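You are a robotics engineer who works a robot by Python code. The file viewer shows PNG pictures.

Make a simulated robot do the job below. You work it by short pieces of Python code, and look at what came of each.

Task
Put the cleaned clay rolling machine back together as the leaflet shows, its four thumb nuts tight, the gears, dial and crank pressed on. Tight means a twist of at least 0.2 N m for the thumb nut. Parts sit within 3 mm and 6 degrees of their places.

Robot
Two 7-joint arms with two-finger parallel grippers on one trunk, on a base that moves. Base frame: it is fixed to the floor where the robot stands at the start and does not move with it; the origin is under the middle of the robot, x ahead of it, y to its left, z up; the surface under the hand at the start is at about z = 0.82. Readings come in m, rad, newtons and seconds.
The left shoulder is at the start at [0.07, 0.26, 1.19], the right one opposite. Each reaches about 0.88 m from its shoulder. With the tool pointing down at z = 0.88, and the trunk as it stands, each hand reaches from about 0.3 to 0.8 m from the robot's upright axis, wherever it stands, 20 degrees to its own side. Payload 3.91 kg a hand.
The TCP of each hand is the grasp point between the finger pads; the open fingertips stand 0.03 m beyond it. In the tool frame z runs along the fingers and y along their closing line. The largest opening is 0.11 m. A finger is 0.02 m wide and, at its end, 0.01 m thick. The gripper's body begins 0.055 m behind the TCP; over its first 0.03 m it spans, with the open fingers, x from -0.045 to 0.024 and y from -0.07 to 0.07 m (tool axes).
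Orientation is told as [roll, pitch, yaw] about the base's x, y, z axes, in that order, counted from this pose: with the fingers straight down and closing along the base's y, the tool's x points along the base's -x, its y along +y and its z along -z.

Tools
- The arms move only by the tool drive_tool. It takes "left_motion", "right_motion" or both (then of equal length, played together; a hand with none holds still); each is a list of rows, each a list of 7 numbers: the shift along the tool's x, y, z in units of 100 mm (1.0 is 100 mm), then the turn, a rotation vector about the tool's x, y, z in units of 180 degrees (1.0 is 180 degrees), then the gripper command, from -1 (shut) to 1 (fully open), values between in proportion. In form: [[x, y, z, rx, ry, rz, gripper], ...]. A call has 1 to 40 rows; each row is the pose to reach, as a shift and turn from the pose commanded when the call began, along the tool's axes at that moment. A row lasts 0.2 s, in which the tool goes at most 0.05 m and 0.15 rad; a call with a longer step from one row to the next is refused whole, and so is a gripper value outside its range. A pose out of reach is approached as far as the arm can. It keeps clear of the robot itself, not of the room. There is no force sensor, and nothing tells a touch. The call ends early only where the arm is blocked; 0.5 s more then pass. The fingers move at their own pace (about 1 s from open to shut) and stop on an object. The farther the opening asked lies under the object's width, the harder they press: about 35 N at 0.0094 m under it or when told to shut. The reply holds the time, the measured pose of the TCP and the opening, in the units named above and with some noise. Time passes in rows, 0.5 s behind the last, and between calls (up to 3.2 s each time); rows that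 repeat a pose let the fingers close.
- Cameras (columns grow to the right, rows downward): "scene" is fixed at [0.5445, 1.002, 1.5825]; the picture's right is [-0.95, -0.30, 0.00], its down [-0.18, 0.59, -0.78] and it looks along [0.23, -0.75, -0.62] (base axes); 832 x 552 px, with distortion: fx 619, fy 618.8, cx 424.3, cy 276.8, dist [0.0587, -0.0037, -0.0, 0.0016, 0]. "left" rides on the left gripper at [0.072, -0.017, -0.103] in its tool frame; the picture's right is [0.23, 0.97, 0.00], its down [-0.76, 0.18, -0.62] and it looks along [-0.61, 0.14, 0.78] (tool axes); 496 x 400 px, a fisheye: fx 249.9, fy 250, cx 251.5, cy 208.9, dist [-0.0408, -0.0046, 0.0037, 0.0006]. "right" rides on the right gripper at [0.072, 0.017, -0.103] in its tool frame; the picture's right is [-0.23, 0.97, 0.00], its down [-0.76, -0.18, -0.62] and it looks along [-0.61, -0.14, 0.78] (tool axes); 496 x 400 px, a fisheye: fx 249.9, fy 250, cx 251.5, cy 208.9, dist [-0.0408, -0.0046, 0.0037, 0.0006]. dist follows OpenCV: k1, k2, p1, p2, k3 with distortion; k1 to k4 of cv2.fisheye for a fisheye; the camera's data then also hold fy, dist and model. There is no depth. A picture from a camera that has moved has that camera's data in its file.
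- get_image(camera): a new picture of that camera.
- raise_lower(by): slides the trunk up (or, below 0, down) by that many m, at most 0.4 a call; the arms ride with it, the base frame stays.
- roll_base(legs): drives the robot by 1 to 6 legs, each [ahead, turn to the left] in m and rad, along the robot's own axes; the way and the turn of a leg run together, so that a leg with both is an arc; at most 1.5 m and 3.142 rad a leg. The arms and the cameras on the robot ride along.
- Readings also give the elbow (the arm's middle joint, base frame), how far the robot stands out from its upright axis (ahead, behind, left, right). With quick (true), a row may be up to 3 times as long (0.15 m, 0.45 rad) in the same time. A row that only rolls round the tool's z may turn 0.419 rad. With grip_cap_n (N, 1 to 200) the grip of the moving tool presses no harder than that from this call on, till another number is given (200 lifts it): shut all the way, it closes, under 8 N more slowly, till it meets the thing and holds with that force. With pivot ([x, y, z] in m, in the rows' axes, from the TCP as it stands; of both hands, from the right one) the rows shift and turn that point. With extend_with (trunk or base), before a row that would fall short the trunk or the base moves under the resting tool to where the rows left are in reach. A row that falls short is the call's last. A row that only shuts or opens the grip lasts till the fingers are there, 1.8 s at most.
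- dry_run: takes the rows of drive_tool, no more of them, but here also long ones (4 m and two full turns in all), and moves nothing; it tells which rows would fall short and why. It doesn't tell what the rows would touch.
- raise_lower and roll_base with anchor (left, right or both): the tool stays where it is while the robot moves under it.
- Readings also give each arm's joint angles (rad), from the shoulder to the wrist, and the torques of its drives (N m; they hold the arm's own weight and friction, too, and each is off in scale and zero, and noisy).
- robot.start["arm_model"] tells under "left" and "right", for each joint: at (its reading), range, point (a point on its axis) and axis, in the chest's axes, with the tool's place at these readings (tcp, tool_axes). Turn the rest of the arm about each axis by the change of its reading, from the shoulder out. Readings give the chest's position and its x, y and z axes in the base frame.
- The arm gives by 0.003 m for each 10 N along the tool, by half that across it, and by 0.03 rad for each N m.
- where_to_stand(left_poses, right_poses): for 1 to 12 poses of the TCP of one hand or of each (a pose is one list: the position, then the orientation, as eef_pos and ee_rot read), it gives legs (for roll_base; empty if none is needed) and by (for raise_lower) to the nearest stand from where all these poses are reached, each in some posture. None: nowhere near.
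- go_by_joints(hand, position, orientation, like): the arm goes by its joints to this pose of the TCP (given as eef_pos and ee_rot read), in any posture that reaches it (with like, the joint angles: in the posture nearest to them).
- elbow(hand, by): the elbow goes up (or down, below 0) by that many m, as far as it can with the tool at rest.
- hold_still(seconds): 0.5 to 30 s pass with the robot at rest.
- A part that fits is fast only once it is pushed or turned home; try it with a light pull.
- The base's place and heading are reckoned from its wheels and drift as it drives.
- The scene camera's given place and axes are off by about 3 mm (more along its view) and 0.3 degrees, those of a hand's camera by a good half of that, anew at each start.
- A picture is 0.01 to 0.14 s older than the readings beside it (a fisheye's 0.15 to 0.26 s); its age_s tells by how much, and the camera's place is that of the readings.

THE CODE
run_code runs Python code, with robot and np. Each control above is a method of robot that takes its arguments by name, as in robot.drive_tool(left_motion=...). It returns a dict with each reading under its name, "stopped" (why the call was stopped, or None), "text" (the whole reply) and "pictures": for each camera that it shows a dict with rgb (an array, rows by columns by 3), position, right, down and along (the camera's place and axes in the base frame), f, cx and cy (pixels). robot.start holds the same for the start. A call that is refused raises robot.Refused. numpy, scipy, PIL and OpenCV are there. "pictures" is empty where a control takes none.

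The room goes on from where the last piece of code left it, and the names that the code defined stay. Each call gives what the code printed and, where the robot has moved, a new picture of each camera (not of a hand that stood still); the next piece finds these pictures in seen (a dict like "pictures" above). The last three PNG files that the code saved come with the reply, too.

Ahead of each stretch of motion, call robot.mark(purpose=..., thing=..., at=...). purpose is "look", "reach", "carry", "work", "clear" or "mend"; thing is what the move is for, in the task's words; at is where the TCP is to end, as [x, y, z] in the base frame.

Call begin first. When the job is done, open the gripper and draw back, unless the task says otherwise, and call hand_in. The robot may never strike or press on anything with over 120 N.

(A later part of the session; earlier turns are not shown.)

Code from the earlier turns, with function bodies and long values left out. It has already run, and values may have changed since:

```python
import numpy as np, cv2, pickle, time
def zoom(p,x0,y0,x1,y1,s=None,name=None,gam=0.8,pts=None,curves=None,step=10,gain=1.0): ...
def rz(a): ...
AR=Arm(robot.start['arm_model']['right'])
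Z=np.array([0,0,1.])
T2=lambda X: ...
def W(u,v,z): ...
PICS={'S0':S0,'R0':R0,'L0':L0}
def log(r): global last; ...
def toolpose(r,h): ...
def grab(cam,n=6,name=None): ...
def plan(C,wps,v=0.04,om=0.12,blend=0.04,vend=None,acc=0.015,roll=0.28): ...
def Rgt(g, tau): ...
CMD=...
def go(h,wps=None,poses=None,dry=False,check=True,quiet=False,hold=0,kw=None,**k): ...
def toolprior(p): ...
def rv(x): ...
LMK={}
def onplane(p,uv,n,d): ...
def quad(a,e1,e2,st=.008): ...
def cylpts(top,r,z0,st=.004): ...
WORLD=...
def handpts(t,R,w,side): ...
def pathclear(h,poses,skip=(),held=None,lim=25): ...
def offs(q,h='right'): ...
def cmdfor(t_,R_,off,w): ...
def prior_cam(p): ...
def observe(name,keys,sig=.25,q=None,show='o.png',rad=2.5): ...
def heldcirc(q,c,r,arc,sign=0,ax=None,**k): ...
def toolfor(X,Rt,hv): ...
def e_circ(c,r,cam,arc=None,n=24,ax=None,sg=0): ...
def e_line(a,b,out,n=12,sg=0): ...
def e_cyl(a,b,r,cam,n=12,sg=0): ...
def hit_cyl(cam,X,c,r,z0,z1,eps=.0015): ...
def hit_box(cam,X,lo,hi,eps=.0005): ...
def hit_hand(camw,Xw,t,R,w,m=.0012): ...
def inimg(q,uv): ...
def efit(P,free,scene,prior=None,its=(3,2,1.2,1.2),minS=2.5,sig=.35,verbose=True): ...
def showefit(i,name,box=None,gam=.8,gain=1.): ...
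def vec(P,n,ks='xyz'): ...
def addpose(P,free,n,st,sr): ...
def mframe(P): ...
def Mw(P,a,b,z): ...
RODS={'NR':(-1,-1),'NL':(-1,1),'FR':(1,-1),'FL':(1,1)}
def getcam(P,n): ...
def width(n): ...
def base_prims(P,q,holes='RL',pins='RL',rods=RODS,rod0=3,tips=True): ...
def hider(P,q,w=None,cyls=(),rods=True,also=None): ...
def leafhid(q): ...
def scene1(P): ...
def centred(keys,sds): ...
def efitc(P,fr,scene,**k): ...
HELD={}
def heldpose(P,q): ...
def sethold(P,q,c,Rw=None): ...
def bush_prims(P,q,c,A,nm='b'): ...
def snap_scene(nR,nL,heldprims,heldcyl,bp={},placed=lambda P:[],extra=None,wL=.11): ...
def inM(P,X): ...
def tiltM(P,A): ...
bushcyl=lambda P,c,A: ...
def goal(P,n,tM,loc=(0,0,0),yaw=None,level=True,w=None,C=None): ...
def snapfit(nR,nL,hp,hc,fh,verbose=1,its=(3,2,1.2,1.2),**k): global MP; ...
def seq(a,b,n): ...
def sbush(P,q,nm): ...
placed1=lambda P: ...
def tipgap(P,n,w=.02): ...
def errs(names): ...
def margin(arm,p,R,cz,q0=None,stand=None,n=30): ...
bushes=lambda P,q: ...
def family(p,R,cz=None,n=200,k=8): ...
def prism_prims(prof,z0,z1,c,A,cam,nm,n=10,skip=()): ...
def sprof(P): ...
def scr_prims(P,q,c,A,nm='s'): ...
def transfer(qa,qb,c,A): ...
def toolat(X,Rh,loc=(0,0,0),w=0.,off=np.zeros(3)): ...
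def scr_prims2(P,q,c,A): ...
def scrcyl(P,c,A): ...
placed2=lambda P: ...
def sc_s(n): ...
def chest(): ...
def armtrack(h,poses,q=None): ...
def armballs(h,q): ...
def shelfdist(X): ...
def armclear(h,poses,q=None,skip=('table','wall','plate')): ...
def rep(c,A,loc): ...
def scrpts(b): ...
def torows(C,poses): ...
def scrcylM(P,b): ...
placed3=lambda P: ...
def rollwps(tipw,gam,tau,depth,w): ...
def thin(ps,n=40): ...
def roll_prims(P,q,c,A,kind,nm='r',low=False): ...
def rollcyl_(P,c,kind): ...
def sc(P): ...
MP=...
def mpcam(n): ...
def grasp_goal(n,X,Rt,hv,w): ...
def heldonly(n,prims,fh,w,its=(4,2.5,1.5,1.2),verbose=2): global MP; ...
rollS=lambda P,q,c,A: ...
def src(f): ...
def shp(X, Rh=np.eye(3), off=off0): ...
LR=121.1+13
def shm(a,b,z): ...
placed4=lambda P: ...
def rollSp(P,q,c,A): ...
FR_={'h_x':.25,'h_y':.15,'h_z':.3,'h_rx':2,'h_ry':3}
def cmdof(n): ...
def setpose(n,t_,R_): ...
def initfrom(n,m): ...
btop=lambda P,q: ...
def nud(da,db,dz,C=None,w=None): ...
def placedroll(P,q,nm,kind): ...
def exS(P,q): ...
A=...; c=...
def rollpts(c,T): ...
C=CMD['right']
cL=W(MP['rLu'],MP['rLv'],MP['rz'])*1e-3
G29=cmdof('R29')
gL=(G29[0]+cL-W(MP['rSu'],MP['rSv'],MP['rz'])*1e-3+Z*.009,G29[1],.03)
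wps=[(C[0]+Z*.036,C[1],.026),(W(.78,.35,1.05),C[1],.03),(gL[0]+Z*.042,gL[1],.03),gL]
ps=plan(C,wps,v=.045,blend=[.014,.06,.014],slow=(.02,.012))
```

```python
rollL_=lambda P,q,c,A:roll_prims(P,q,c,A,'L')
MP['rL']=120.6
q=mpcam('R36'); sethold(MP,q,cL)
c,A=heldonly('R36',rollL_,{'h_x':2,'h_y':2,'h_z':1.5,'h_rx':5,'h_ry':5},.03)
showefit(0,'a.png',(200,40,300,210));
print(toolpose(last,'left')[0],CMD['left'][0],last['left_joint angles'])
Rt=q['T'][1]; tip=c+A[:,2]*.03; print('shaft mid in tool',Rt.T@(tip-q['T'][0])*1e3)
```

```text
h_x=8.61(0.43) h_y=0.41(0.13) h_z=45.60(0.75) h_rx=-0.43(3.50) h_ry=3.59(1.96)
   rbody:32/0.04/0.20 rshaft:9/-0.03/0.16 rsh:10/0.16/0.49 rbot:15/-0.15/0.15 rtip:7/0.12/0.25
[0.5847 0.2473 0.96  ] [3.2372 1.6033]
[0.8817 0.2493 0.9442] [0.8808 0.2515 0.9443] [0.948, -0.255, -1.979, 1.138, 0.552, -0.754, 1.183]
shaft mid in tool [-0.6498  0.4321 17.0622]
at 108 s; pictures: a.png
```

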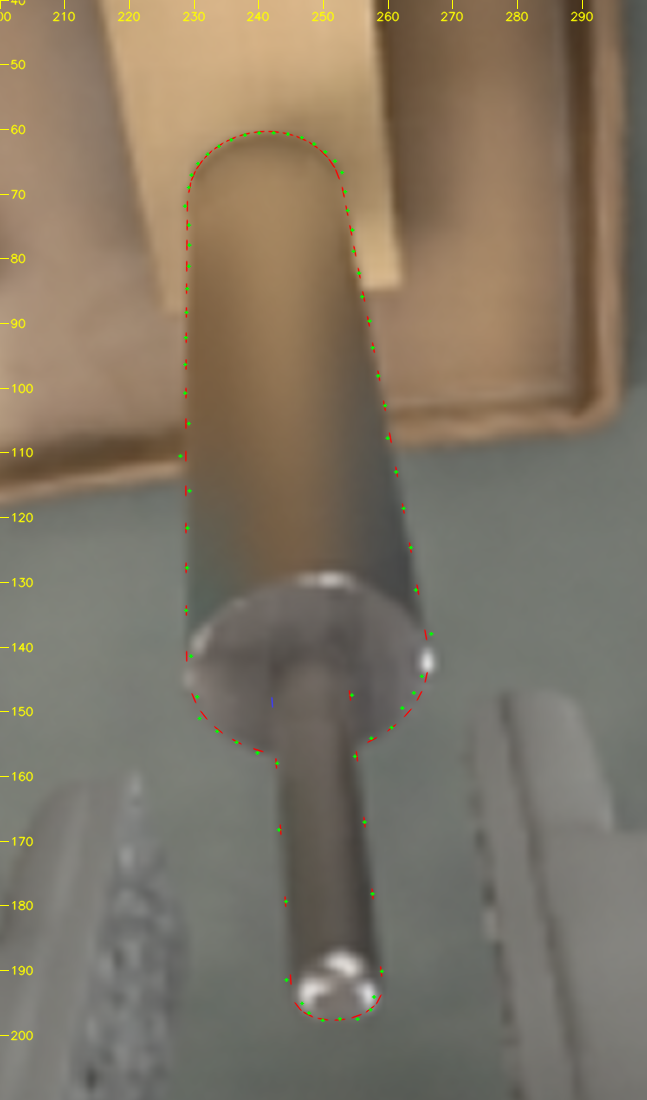

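```python
C=CMD['right']; p1=C[0]+C[1][:,1]*.0008
go('right',poses=[(p1,C[1],.02),(p1,C[1],0.)],hold=1);
grab('right',4,'R37'); initfrom('R37','R36'); MP['h_y']=-.5
c,A=heldonly('R37',rollL_,{'h_x':1,'h_y':.5,'h_z':.6,'h_rx':5,'h_ry':5},.007)
showefit(0,'a.png',(200,40,300,210));
q=getcam(MP,'R37'); c0,A0=heldpose(MP,q); C=CMD['right']
def shp(X): return (C[0]+X-c0,C[1],0.)
OFFM=W(.0012,-.0014,0)-offs(q)[0]; print(T2(OFFM))
def shm(a,b,z): return shp(Mw(MP,a,b,z)-OFFM)
WORLD.pop('rollL',None)
wps=[shp(c0+Z*.048),shp(W(.70,.27,c0[2]+.05)),shp(W(.83,.355,c0[2]+.042)),shm(0,-56,LR+5+11),shm(23,-33,LR+5+9),shm(30,-24,LR+5+8),shm(27,-16,LR+5+6)]
ps=plan(C,wps,v=.04,blend=[.015,.05,.05,.015,.008,.008],slow=(.09,.012),acc=.012)
hv=vec(MP,'h_'); ax=(HELD['R']@rv(vec(MP,'h_r')))[:,2]; held=(hv-ax*.010,hv-ax*.123,.0125)
print(len(ps),pathclear('right',ps,held=held,skip=('table',)),armclear('right',ps))
go('right',poses=ps,dry=True);
```

```text
t 109.6 rows 3 stopped None TCP uvz [0.585  0.2414 1.0088] err mm uvz [-1.3  0.8  0.7] rot mrad [ 3.8  0.5 -0.6] w 0.0069 q [1.314, 1.745, -1.599, 2.407, -1.089, 0.009, 0.939] tq [3.84, 3.3, 5.74, 1.59, 0.09, 0.34, -0.06] chest 1.3109
h_x=9.24(0.44) h_y=-0.43(0.16) h_z=45.74(0.56) h_rx=-2.37(3.83) h_ry=4.72(2.42)
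   rbody:32/0.15/0.16 rshaft:1/-0.13/0.13 rsh:5/0.31/0.40 rbot:15/-0.11/0.15
[0.5848 0.2467 0.9596] [3.6574 3.8151]
[ 0.0023 -0.0022  0.0021]
20 {'plate': (24.1, 'held', 5), 'NR': (11.6, 'held', 12), 'FR': (10.0, 'held', 17), 'scrR': (2.5, 'held', 19), 'rS': (3.6, 'held', 19), 'scrL': (14.6, 'held', 19)} {'shelf': (32.4, 1, 18), 'qend': [1.52, 0.64, -1.6, 0.82, -1.35, 0.28, 0.52], 'ikerr': np.float64(0.0001)}
20 rows: every row is in reach
at 110 s; pictures: scene, right, a.png
```

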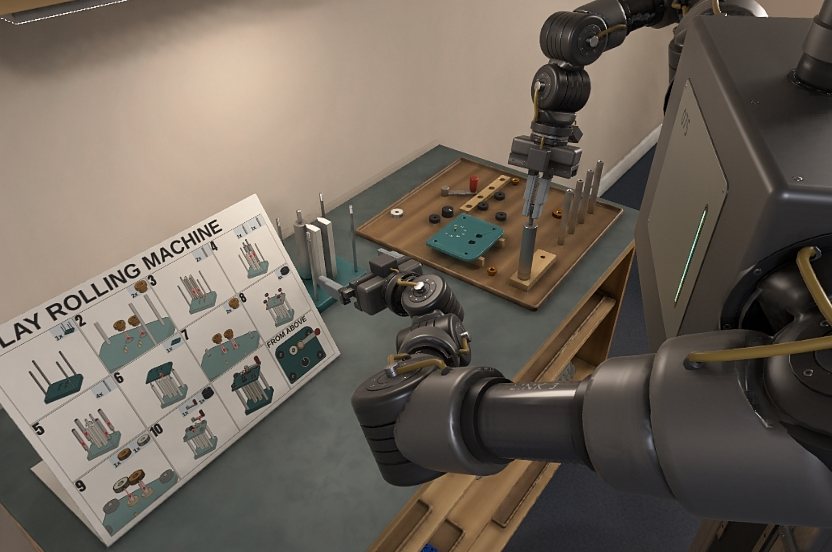

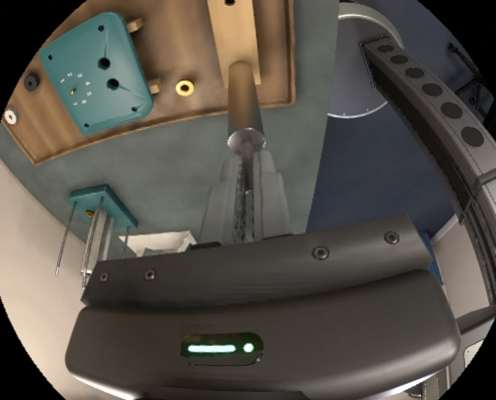

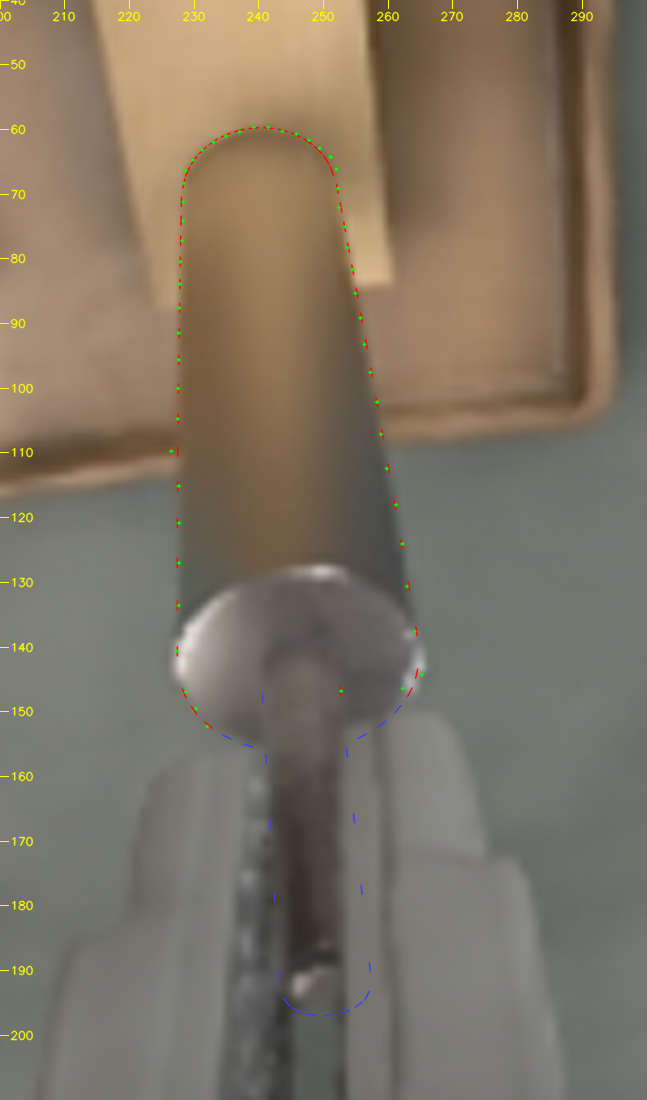

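```python
robot.mark(purpose='carry',thing='long roller',at=[float(x) for x in shm(24.8,-14,125.5)[0]])
go('right',poses=ps,hold=2);
grab('right',4,'R38'); grab('left',4,'L38'); initfrom('R38','R34'); initfrom('L38','L35')
Scyl=lambda P:[('SbodySshSbotSshaftStip',)+z for z in rollcyl_(P,placedroll(P,None,'SS','S')[0],'S')]
placed5=lambda P:placed4(P)+Scyl(P)
c,A=snapfit('R38','L38',rollL_,lambda P,c,A:rollcyl_(P,c,'L'),{'h_x':.6,'h_y':.3,'h_z':.8,'h_rx':4,'h_ry':8},verbose=2,its=(4,3,2,1.2,1.2),bp=dict(holes='',pins=''),placed=placed5)
rep(c,A,(0,0,-133)); errs(['R38'])
showefit(0,'a.png',(190,0,380,200)); showefit(1,'b.png',(160,10,340,210));
```

```text
t 114.1 rows 22 stopped None TCP uvz [0.9275 0.4539 1.0301] err mm uvz [ 1.8 -0.2  1.1] rot mrad [ 0.7  1.  -3.3] w 0.0068 q [1.606, 0.648, -1.812, 0.899, -1.23, 0.419, 0.634] tq [25.82, -0.5, 6.37, -0.69, 0.22, 0.54, -0.11] chest 1.3121
h_x=9.21(0.29) h_y=-0.31(0.17) h_z=46.14(0.36) h_rx=-0.92(2.92) h_ry=6.61(2.55) R38.x=0.15(0.12) R38.rx=-0.59(1.18) R38.y=-1.86(0.20) R38.ry=-0.64(0.99) R38.z=-1.60(0.25) R38.rz=-0.80(1.16) L38.x=0.19(0.34) L38.rx=-0.14(1.30) L38.y=-1.42(0.23) L38.ry=0.19(1.59) L38.z=-0.79(0.29) L38.rz=0.49(1.49)
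   rodNR:28/0.06/0.08 thrNR:8/0.03/0.13 tipNR:10/0.01/0.04 footNR:3/-0.03/0.09 rodNL:13/0.04/0.21 thrNL:8/-0.24/0.59 rodFR:27/0.14/0.28 thrFR:5/-0.51/0.51 tipFR:10/-0.25/0.32 footFR:3/0.13/0.13 eN:11/0.10/0.12 eF:10/-0.33/0.33 eR:14/-0.00/0.09 rbody:18/-0.04/0.36 rshaft:2/0.05/0.19 rsh:4/0.00/0.11 rbot:12/0.09/0.13
   rodNR:26/-0.23/0.23 tipNR:3/-0.33/0.33 footNR:3/0.18/0.18 rodNL:28/-0.09/0.25 tipNL:3/0.52/0.52 footNL:3/0.04/0.04 rodFR:25/-0.15/0.17 tipFR:3/0.41/0.41 footFR:3/0.18/0.18 eN:14/0.05/0.06 eR:10/0.02/0.10 rbody:1/-0.69/0.69 rshaft:4/-0.63/0.63 rbot:6/0.09/0.09 rsh:14/0.20/0.31
held at [ 27.62 -15.03 143.57] tilt [ 3.5 -0.1]
point [ 27.16 -15.02  10.57] yaw mrad 339.3
R38 [ 1.84 -0.72 -1.18] [ 1.   1.4 -3.4] reading [ 1.8 -0.2  1.1] prior [1.1 1.  0.4]
at 114 s; pictures: scene, right, a.png, b.png
```

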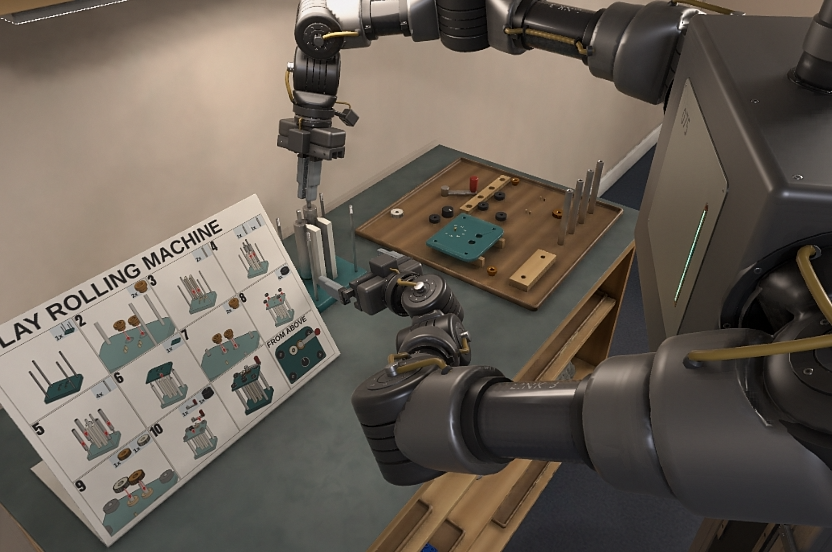

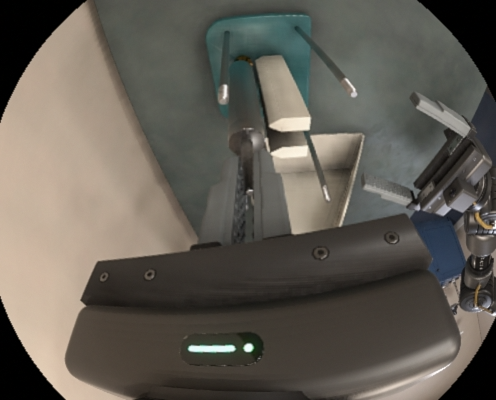

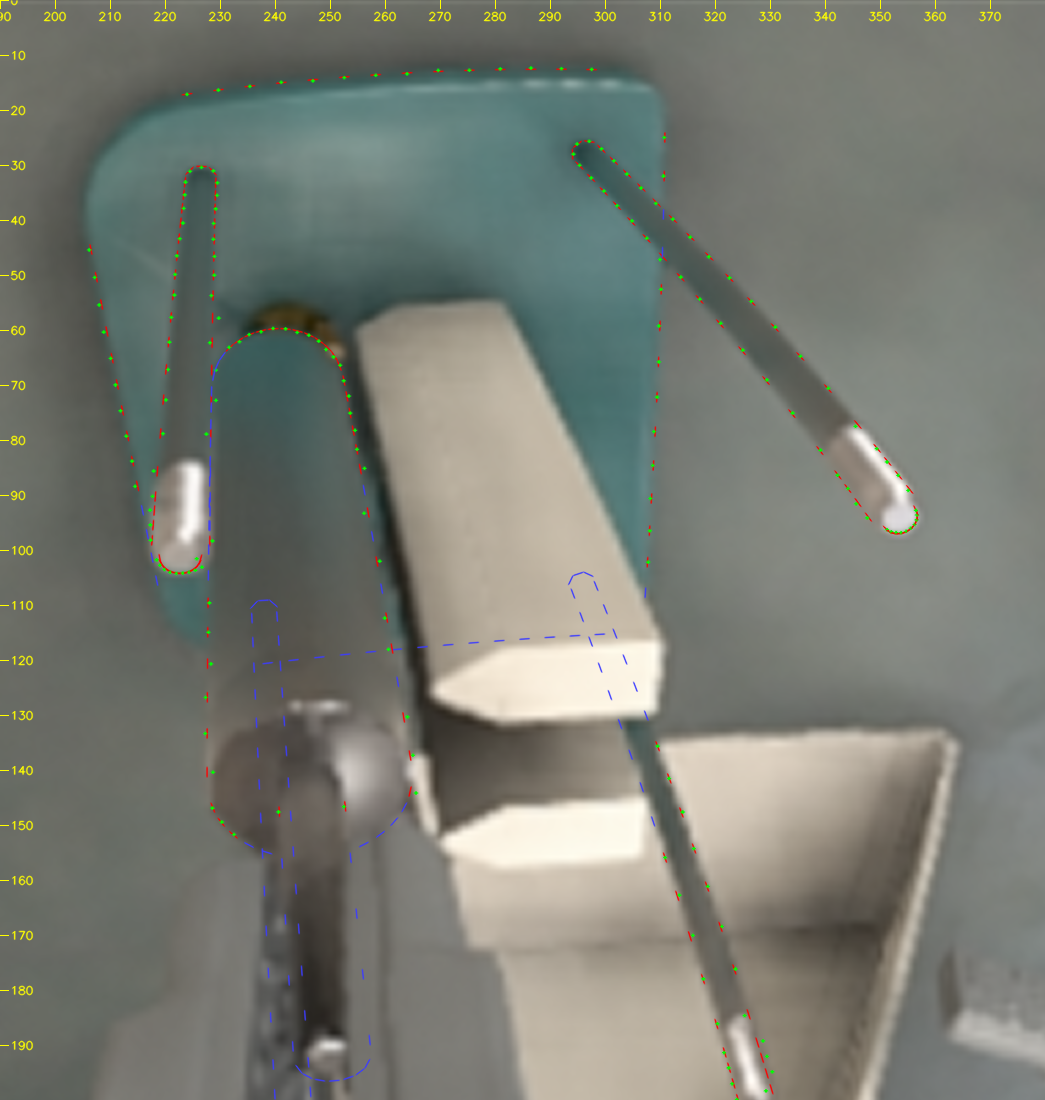

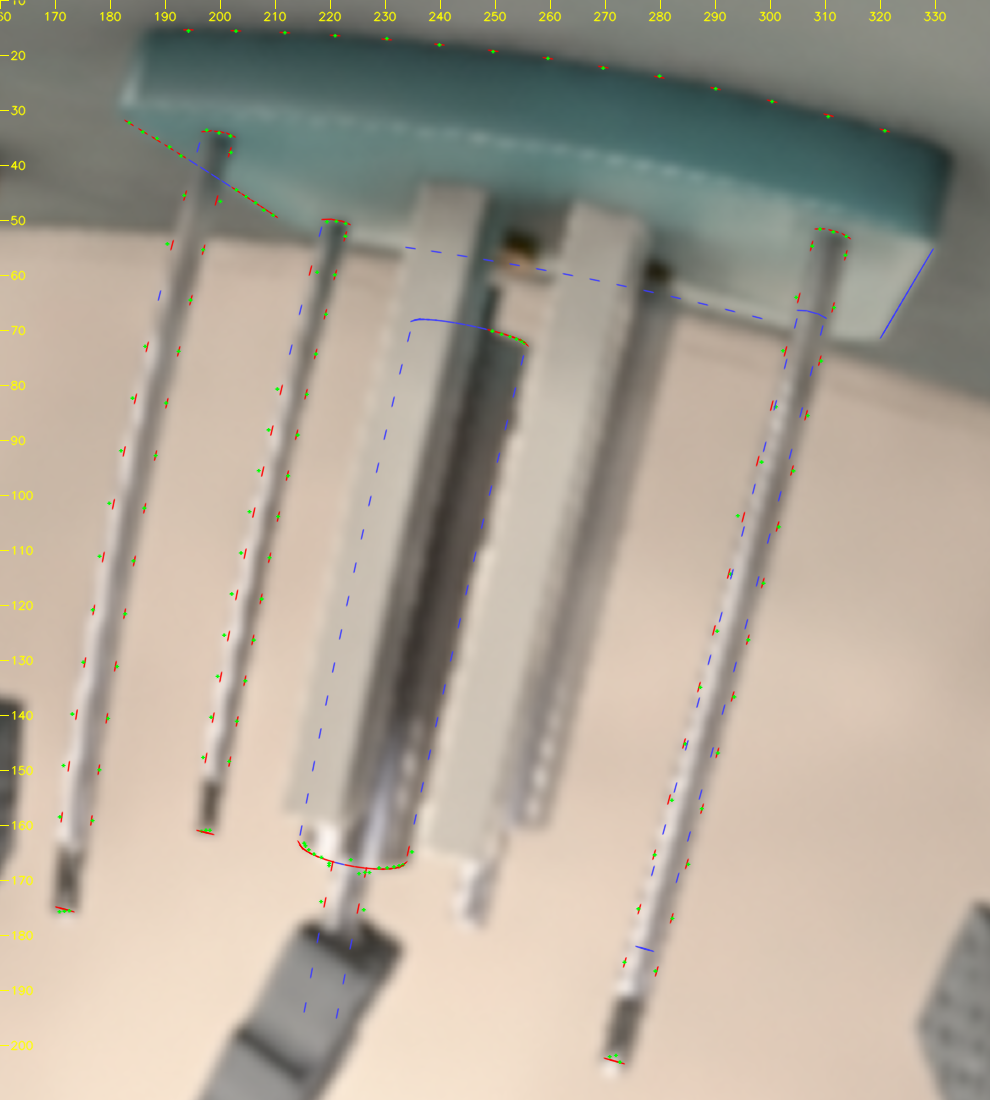

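```python
go('right',poses=[nud(-1.5,.7,-2),nud(-2.4,1.1,-4.5),nud(-2.4,1.1,-6.3)],hold=2);
FRL=lambda nR,nL,**k:snapfit(nR,nL,rollL_,lambda P,c,A:rollcyl_(P,c,'L'),FR_,bp=dict(holes='',pins=''),placed=placed5,**k)
grab('right',4,'R39'); grab('left',4,'L39'); initfrom('R39','R38'); initfrom('L39','L38')
c,A=FRL('R39','L39',verbose=2); rep(c,A,(0,0,-131)); errs(['R39'])
showefit(0,'a.png',(200,20,300,110)); showefit(1,'b.png',(220,30,300,110));
```

```text
t 115.2 rows 5 stopped None TCP uvz [0.9236 0.4546 1.0231] err mm uvz [ 0.3 -0.6  0.4] rot mrad [ 0.7  1.  -3.3] w 0.0068 q [1.593, 0.656, -1.801, 0.918, -1.22, 0.405, 0.644] tq [26.26, -1.13, 6.48, -0.42, 0.17, 0.49, -0.05] chest 1.3121
h_x=9.18(0.18) h_y=-0.30(0.10) h_z=46.26(0.24) h_rx=-0.86(1.66) h_ry=6.01(1.66) R39.x=1.58(0.11) R39.rx=0.44(1.17) R39.y=-1.32(0.18) R39.ry=-0.33(0.99) R39.z=-1.07(0.23) R39.rz=-0.10(1.22) L39.x=0.65(0.35) L39.rx=-0.26(1.30) L39.y=-1.57(0.22) L39.ry=0.48(1.57) L39.z=-1.10(0.29) L39.rz=-0.04(1.49)
   rodNR:28/0.04/0.08 thrNR:8/0.13/0.21 tipNR:10/-0.02/0.12 footNR:3/0.06/0.14 rodNL:13/0.06/0.20 thrNL:7/-0.18/0.38 tipNL:5/0.29/0.29 rodFR:26/-0.04/0.18 thrFR:5/-0.17/0.17 tipFR:10/-0.15/0.73 footFR:3/0.05/0.14 eN:12/0.13/0.19 eF:8/-0.42/0.42 eR:14/-0.04/0.15 rbody:31/0.16/0.21 rshaft:2/0.04/0.25 rsh:4/-0.05/0.11 rbot:15/-0.04/0.08
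   rodNR:26/-0.20/0.20 tipNR:3/-0.25/0.25 footNR:3/0.09/0.09 rodNL:28/0.08/0.17 tipNL:2/-0.35/0.35 footNL:3/-0.01/0.07 rodFR:24/-0.20/0.20 tipFR:3/0.02/0.04 footFR:3/0.10/0.10 eN:14/0.08/0.14 eR:10/0.05/0.14 rshaft:4/-0.37/0.37 rbot:5/-0.11/0.11 rsh:9/0.45/0.75
held at [ 25.14 -14.14 137.46] tilt [ 2.2 -0.7]
point [ 24.85 -14.05   6.46] yaw mrad 339.6
R39 [ 1.74 -1.01 -0.89] [ 1.4  0.6 -3.1] reading [ 0.3 -0.6  0.4] prior [-0.2 -0.3  0.2]
at 115 s; pictures: scene, right, a.png, b.png
```

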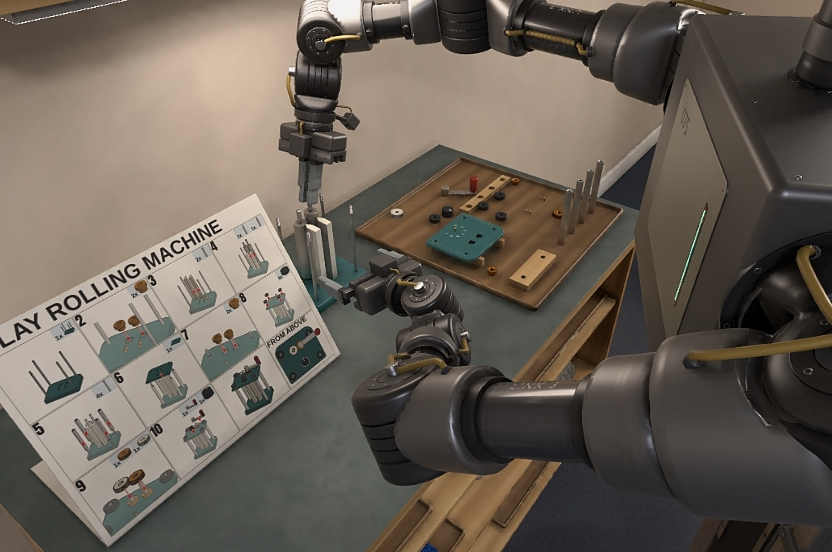

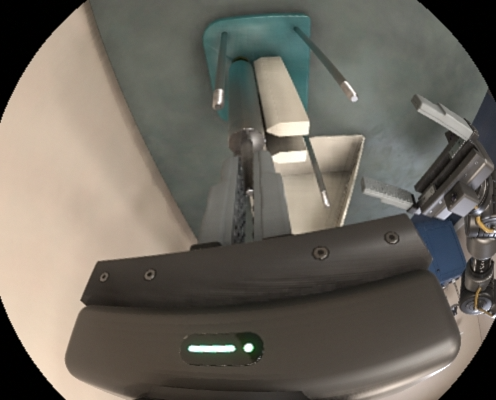

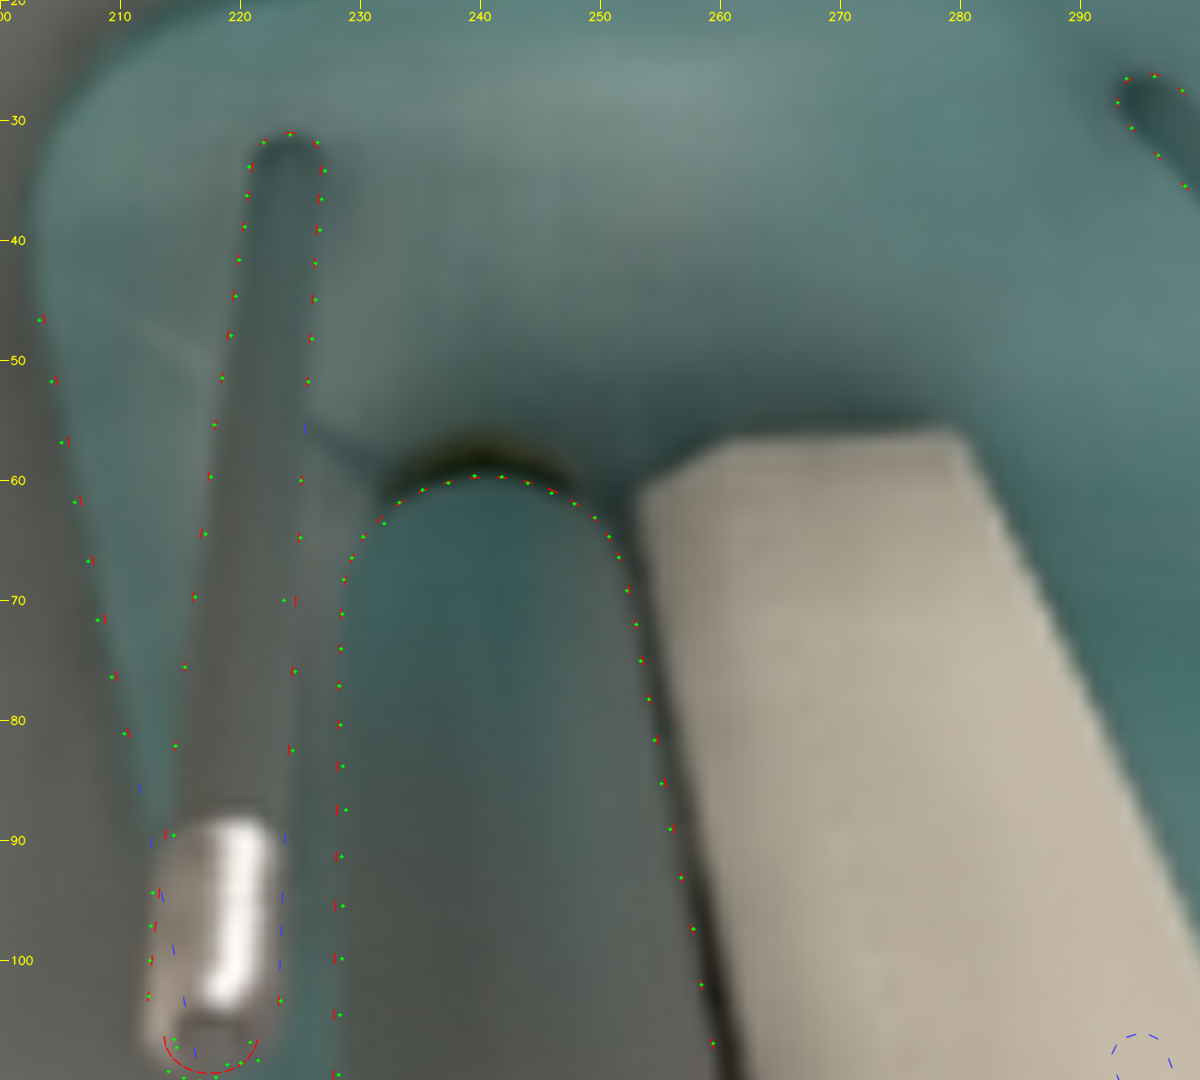

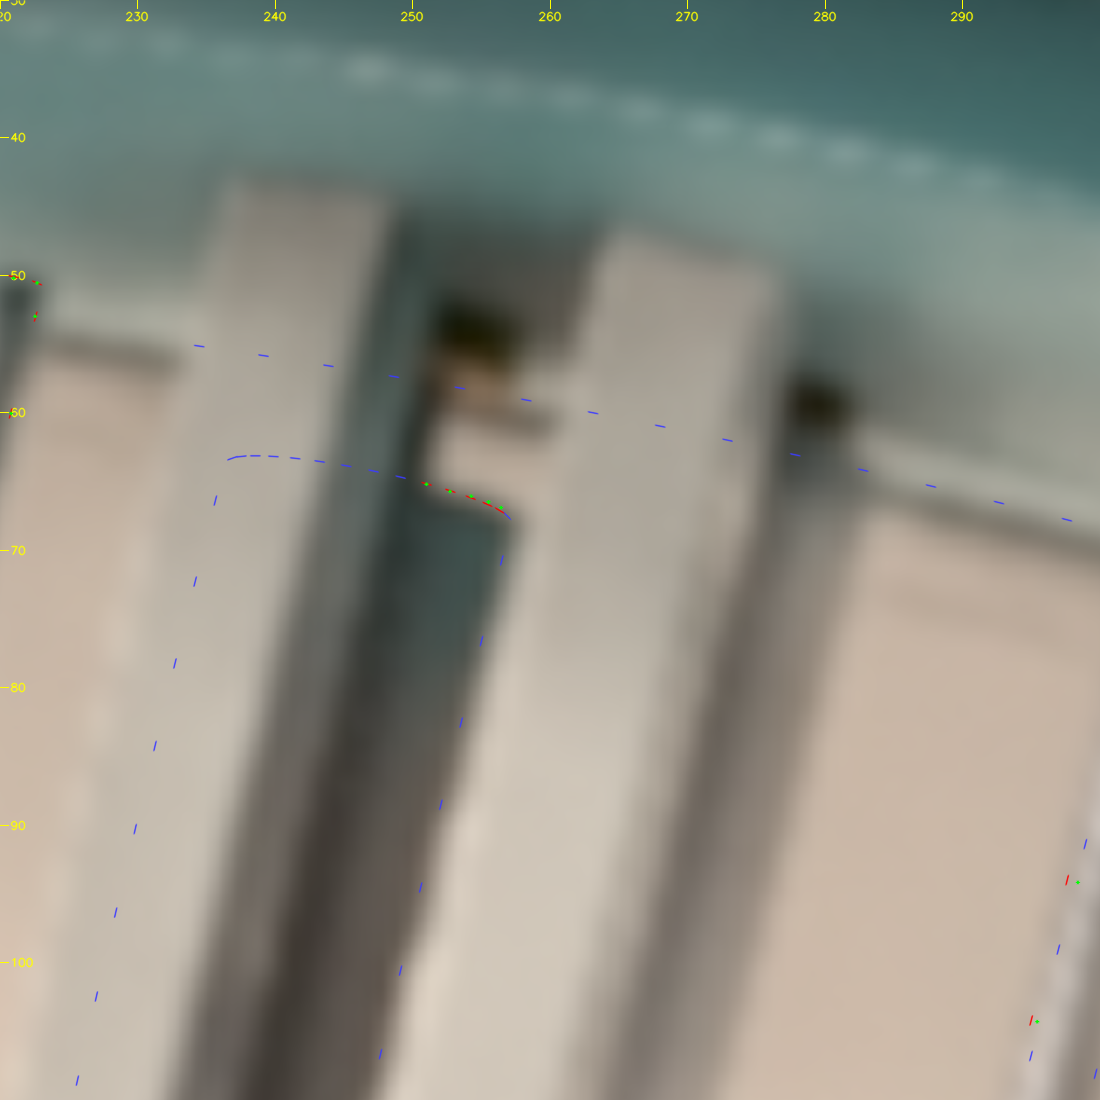

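```python
r=go('right',poses=[nud(0,0,-1.5),nud(0,0,-3.5),nud(0,0,-6),nud(0,0,-7)],hold=1)
if r['right_joint torques'][0]>23.5:
    go('right',poses=[nud(0,0,-2),nud(0,0,-4),nud(0,0,-5.6)],hold=2)
grab('right',4,'R40'); grab('left',4,'L40'); initfrom('R40','R39'); initfrom('L40','L39')
c,A=FRL('R40','L40',verbose=2); rep(c,A,(0,0,-120.3)); errs(['R40'])
showefit(1,'b.png',(220,30,300,110));
```

```text
t 116.3 rows 5 stopped None TCP uvz [0.9243 0.4555 1.0157] err mm uvz [ 0.9  0.2 -0. ] rot mrad [ 0.7  1.  -3.3] w 0.0068 q [1.58, 0.651, -1.803, 0.908, -1.21, 0.405, 0.639] tq [25.76, -0.12, 6.64, -0.33, 0.28, 0.44, -0.05] chest 1.3121
t 117.6 rows 5 stopped None TCP uvz [0.9238 0.4548 1.0115] err mm uvz [ 0.4 -0.5  1.4] rot mrad [-0.2 -0.  -3.6] w 0.0068 q [1.571, 0.653, -1.799, 0.909, -1.203, 0.398, 0.641] tq [24.26, -1.1, 6.21, -0.18, 0.1, 0.57, -0.02] chest 1.3121
h_x=9.17(0.19) h_y=-0.31(0.10) h_z=46.44(0.23) h_rx=-0.96(1.84) h_ry=5.31(1.81) R40.x=0.40(0.10) R40.rx=0.43(1.16) R40.y=-1.28(0.17) R40.ry=-0.62(0.97) R40.z=-0.33(0.22) R40.rz=0.18(1.22) L40.x=0.26(0.33) L40.rx=-0.33(1.29) L40.y=-1.63(0.23) L40.ry=0.43(1.58) L40.z=-0.76(0.28) L40.rz=-0.04(1.47)
   rodNR:28/0.04/0.06 thrNR:8/0.16/0.34 tipNR:10/-0.02/0.15 footNR:3/-0.26/0.26 rodNL:11/0.00/0.09 thrNL:6/-0.47/0.47 rodFR:27/-0.00/0.23 thrFR:5/-0.40/0.40 tipFR:10/0.14/0.14 footFR:3/-0.17/0.17 eN:12/0.06/0.10 eF:8/-0.36/0.36 eR:14/-0.10/0.18 rbody:31/0.16/0.20 rshaft:2/0.16/0.16 rsh:4/-0.03/0.08 rbot:12/-0.15/0.37 rtip:1/-0.02/0.02
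   rodNR:26/-0.16/0.24 tipNR:3/0.05/0.12 footNR:3/0.12/0.12 rodNL:28/0.05/0.22 tipNL:3/-0.22/0.22 footNL:3/0.04/0.04 rodFR:23/-0.05/0.10 tipFR:3/-0.03/0.03 footFR:3/0.04/0.04 eN:14/0.07/0.10 eR:10/0.01/0.08 rshaft:1/-0.46/0.46 rbot:6/-0.33/0.33 rsh:6/0.04/0.06
held at [ 24.82 -14.24 126.37] tilt [1.  0.9]
point [ 24.7  -14.35   6.07] yaw mrad 339.8
R40 [ 1.39 -1.09  0.81] [-0.3  0.1 -2.9] reading [ 0.4 -0.5  1.4] prior [ 0.6 -0.   1.1]
at 118 s; pictures: scene, right, b.png
```

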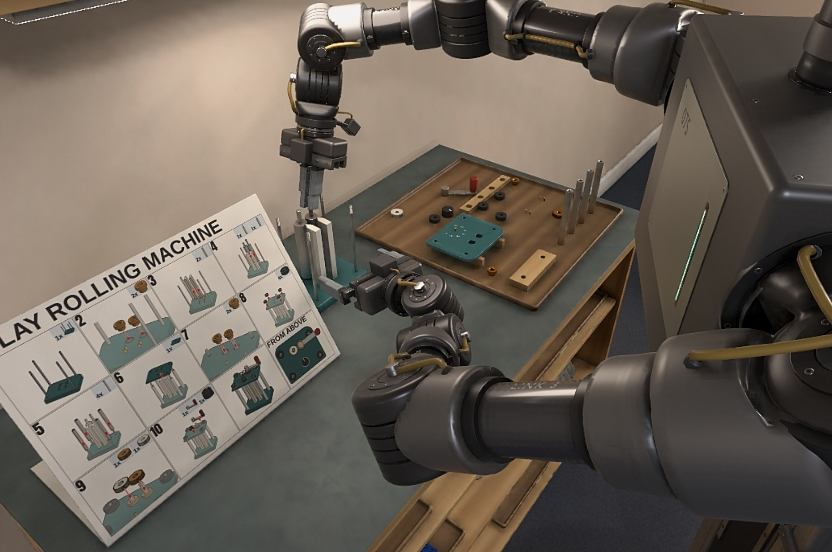

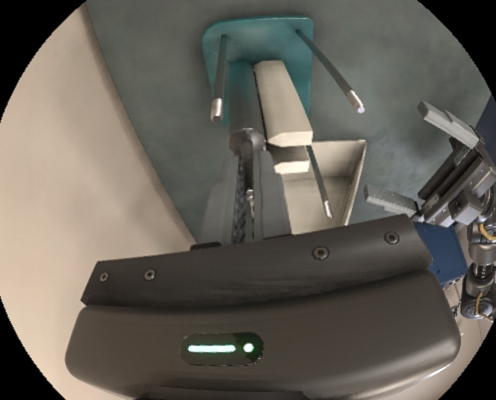

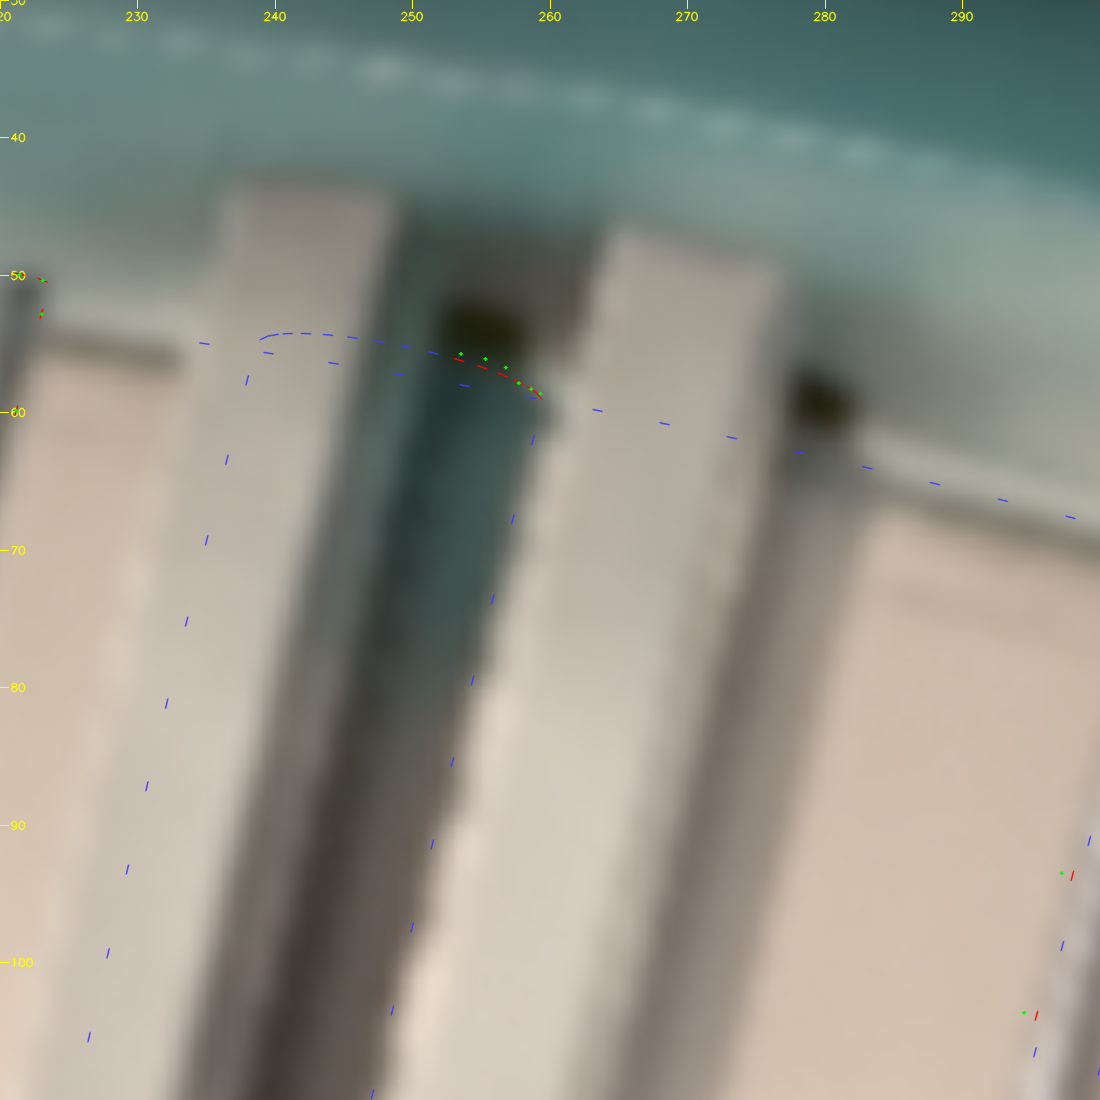

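```python
robot.mark(purpose='clear',thing='long roller',at=[float(x) for x in CMD['right'][0]+Z*.03])
go('right',poses=[nud(0,0,.5,w=.026)],hold=2);
grab('right',4,'R41'); grab('left',4,'L41'); initfrom('R41','R40'); initfrom('L41','L40')
MP.update(LLa=24.8,LLb=-14.,LLz=125.8,LLta=0.,LLtb=0.)
Lcyl=lambda P:[('LbodyLshLbotLshaftLtip',)+z for z in rollcyl_(P,placedroll(P,None,'LL','L')[0],'L')]
def exL(P,q):
    c,A=placedroll(P,q,'LL','L'); return roll_prims(P,q,c,A,'L',nm='L')
c,A=snapfit('R41','L41',None,None,{'LLa':2,'LLb':2,'LLz':1,'LLta':15,'LLtb':15},verbose=2,bp=dict(holes='',pins=''),placed=lambda P:placed5(P)+Lcyl(P),extra=exL)
showefit(0,'a.png',(190,0,380,220))
WORLD['rL']=rollpts(Mw(MP,24.8,-14,126),.042)
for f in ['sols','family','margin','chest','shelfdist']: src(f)
print(AR.rng); print({k:np.round(T2(v)*1e3,1) for k,v in LMK.items() if k[:2]=='sp'})
```

```text
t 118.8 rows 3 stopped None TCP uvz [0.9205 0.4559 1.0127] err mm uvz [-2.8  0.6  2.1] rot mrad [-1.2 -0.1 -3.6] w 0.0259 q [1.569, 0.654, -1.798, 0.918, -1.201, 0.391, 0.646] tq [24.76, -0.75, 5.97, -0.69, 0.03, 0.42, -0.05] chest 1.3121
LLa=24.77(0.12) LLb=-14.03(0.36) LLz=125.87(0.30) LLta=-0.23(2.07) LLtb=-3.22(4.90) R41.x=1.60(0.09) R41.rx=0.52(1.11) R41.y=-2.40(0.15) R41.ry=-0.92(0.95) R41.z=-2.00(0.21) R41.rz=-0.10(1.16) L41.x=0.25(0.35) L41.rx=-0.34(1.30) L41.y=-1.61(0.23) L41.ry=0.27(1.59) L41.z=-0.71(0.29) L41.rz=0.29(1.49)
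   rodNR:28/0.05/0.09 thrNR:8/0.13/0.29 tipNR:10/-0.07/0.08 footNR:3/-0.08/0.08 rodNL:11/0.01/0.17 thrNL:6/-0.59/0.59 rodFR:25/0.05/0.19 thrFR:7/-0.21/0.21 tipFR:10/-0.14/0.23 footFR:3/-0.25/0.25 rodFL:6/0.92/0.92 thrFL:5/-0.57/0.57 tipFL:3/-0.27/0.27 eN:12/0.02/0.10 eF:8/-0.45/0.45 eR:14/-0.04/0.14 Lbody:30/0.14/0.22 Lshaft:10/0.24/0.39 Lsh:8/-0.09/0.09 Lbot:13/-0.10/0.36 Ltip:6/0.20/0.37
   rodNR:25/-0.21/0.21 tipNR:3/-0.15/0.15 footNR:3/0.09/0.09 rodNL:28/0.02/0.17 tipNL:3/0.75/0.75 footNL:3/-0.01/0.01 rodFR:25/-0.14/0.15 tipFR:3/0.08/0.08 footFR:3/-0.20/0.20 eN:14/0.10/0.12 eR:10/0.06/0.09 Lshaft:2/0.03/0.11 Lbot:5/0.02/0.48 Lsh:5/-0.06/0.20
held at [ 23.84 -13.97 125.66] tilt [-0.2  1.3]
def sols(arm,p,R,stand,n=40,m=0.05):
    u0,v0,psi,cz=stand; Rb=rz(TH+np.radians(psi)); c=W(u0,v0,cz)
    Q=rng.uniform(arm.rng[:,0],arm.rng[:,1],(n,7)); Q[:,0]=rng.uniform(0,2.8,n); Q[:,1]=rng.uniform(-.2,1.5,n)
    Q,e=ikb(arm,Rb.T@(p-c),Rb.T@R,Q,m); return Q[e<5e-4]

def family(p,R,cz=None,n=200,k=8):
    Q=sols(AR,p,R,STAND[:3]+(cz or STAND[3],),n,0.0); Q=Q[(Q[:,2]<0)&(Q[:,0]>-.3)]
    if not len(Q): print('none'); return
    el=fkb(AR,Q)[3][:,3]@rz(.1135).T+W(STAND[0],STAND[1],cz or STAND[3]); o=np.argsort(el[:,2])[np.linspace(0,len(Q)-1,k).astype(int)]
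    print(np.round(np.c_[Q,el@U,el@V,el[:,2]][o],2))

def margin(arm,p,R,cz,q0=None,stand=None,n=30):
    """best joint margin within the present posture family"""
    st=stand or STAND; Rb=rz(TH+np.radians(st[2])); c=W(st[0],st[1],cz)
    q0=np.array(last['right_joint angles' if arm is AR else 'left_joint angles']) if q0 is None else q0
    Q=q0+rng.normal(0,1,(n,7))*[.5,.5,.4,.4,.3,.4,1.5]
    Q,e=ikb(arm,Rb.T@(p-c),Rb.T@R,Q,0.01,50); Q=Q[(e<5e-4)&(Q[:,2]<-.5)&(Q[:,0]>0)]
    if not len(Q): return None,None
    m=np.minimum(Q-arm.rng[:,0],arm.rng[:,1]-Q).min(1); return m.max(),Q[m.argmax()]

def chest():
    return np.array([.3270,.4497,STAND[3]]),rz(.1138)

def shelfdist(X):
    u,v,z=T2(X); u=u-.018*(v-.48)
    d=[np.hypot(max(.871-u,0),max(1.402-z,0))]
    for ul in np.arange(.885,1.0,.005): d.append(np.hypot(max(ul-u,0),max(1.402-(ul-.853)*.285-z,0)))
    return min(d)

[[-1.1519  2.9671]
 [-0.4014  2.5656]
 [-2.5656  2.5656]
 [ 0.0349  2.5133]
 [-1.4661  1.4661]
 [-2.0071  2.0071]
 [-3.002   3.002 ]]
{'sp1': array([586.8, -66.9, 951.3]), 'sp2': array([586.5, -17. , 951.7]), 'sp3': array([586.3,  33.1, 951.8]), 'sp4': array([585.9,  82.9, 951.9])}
at 119 s; pictures: scene, right, a.png
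```

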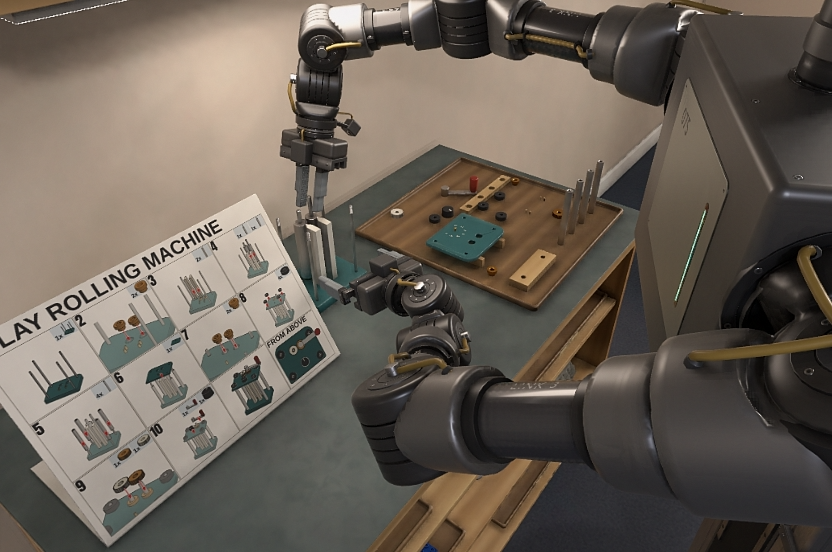

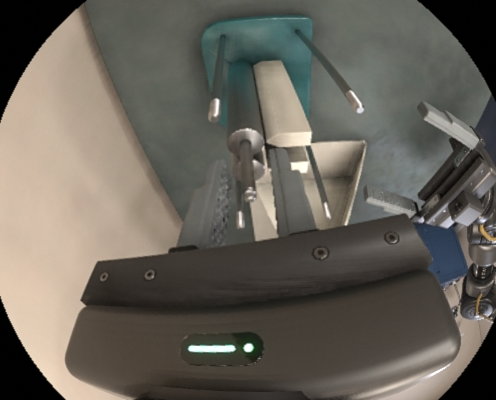

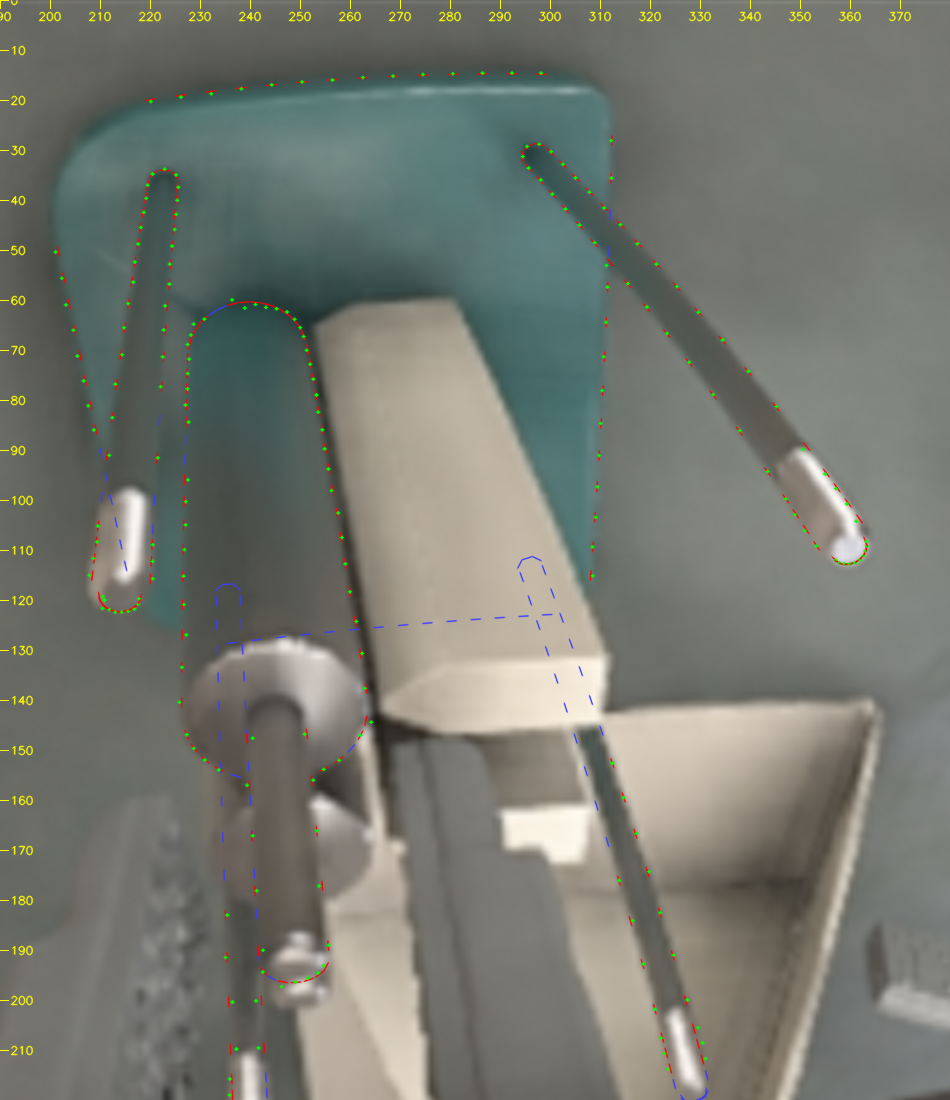

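```python
def chest(): return np.array([.3270,.4497,last['chest position'][2]]),rz(.1138)
TOPT=np.array([-.004,-.0005,.013])
def sppose(top,g,tau,w=0.):
    R=Rgt(g,tau); return (top-R@TOPT,R,w)
def bestq(pose,cz=1.315):
    m,q=margin(AR,pose[0],pose[1],cz,n=60)
    return (None if m is None else (round(m,2),np.round(q,2).tolist()))
for nm in ('sp4','sp1'):
    for g in (-30,0,25,50,75,100):
        print(nm,g,bestq(sppose(LMK[nm],g,35)))
for k in ('FL','NR','FR'):
    a,b=RODS[k]
    for g in (0,25,45):
        for z in (284,128):
            p=sppose(Mw(MP,a*37,b*54,z),g,35); m=bestq(p)
            print(k,g,z,m, None if m is None else round(min(shelfdist(c)-r for c,r in armballs('right',m[1]))*1e3))
```

```text
sp4 -30 (np.float64(0.08), [1.12, 1.93, -2.24, 2.43, 0.03, -1.07, 2.17])
sp4 0 (np.float64(0.19), [1.32, 2.17, -2.33, 2.32, 0.01, -0.55, 1.52])
sp4 25 (np.float64(0.35), [0.18, 1.9, -1.88, 2.17, 0.72, -0.15, 1.32])
sp4 50 (np.float64(0.5), [0.35, 1.94, -1.87, 2.01, 0.45, 0.22, 1.07])
sp4 75 (np.float64(0.64), [0.21, 1.92, -1.64, 1.86, 0.28, 0.52, 0.79])
sp4 100 (np.float64(0.7), [0.68, 1.87, -1.64, 1.74, -0.49, 0.69, 0.23])
sp1 -30 (np.float64(0.47), [0.16, 1.93, -1.84, 2.05, 0.55, -0.56, 2.27])
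sp1 0 (np.float64(0.56), [0.06, 1.87, -1.97, 1.85, 0.91, -0.16, 1.87])
sp1 25 (np.float64(0.46), [0.07, 1.82, -2.04, 1.62, 1.01, 0.19, 1.66])
sp1 50 (np.float64(0.43), [1.4, 2.13, -2.13, 1.46, -0.51, 0.68, 0.65])
sp1 75 (np.float64(0.45), [0.49, 1.79, -2.11, 1.24, 0.65, 0.95, 1.04])
sp1 100 (np.float64(0.82), [0.54, 1.75, -1.74, 1.13, -0.45, 1.16, -0.02])
FL 0 284 (np.float64(0.12), [1.77, 0.57, -1.77, 1.48, -1.34, -0.42, 2.89]) 26
FL 0 128 (np.float64(0.33), [1.35, 0.58, -1.56, 1.35, -1.14, -0.71, 2.64]) 146
FL 25 284 (np.float64(0.51), [1.92, 0.7, -2.06, 1.6, -0.92, -0.22, 2.45]) 28
FL 25 128 (np.float64(0.72), [1.48, 0.71, -1.85, 1.46, -0.75, -0.44, 2.21]) 133
FL 45 284 (np.float64(0.58), [1.8, 0.81, -1.86, 1.53, -0.89, -0.07, 1.96]) 14
FL 45 128 (np.float64(0.79), [1.41, 0.79, -1.73, 1.41, -0.68, -0.21, 1.75]) 149
NR 0 284 None None
NR 0 128 (np.float64(0.17), [1.24, 0.89, -1.46, 1.83, -1.29, -0.83, 2.83]) 173
NR 25 284 (np.float64(0.46), [2.03, 1.03, -2.08, 2.01, -1.01, -0.33, 2.48]) 84
NR 25 128 (np.float64(0.65), [1.3, 1.07, -1.62, 1.87, -0.81, -0.6, 2.14]) 180
NR 45 284 (np.float64(0.57), [1.96, 1.14, -1.99, 1.93, -0.9, -0.13, 1.99]) 69
NR 45 128 (np.float64(0.72), [1.18, 1.13, -1.47, 1.79, -0.73, -0.33, 1.68]) 178
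FR 0 284 (np.float64(0.2), [1.84, 0.84, -1.87, 1.67, -1.26, -0.41, 2.8]) 28
FR 0 128 (np.float64(0.44), [1.36, 0.85, -1.63, 1.54, -1.03, -0.67, 2.56]) 150
FR 25 284 (np.float64(0.48), [1.88, 0.99, -1.93, 1.7, -0.98, -0.24, 2.24]) 29
FR 25 128 (np.float64(0.77), [1.43, 0.98, -1.79, 1.58, -0.69, -0.4, 2.04]) 155
FR 45 284 (np.float64(0.6), [1.88, 1.04, -1.94, 1.61, -0.87, 0.01, 1.82]) 17
FR 45 128 (np.float64(0.82), [1.4, 1.02, -1.75, 1.48, -0.63, -0.12, 1.63]) 152
at 119 s; pictures: none, as the robot has not moved
```

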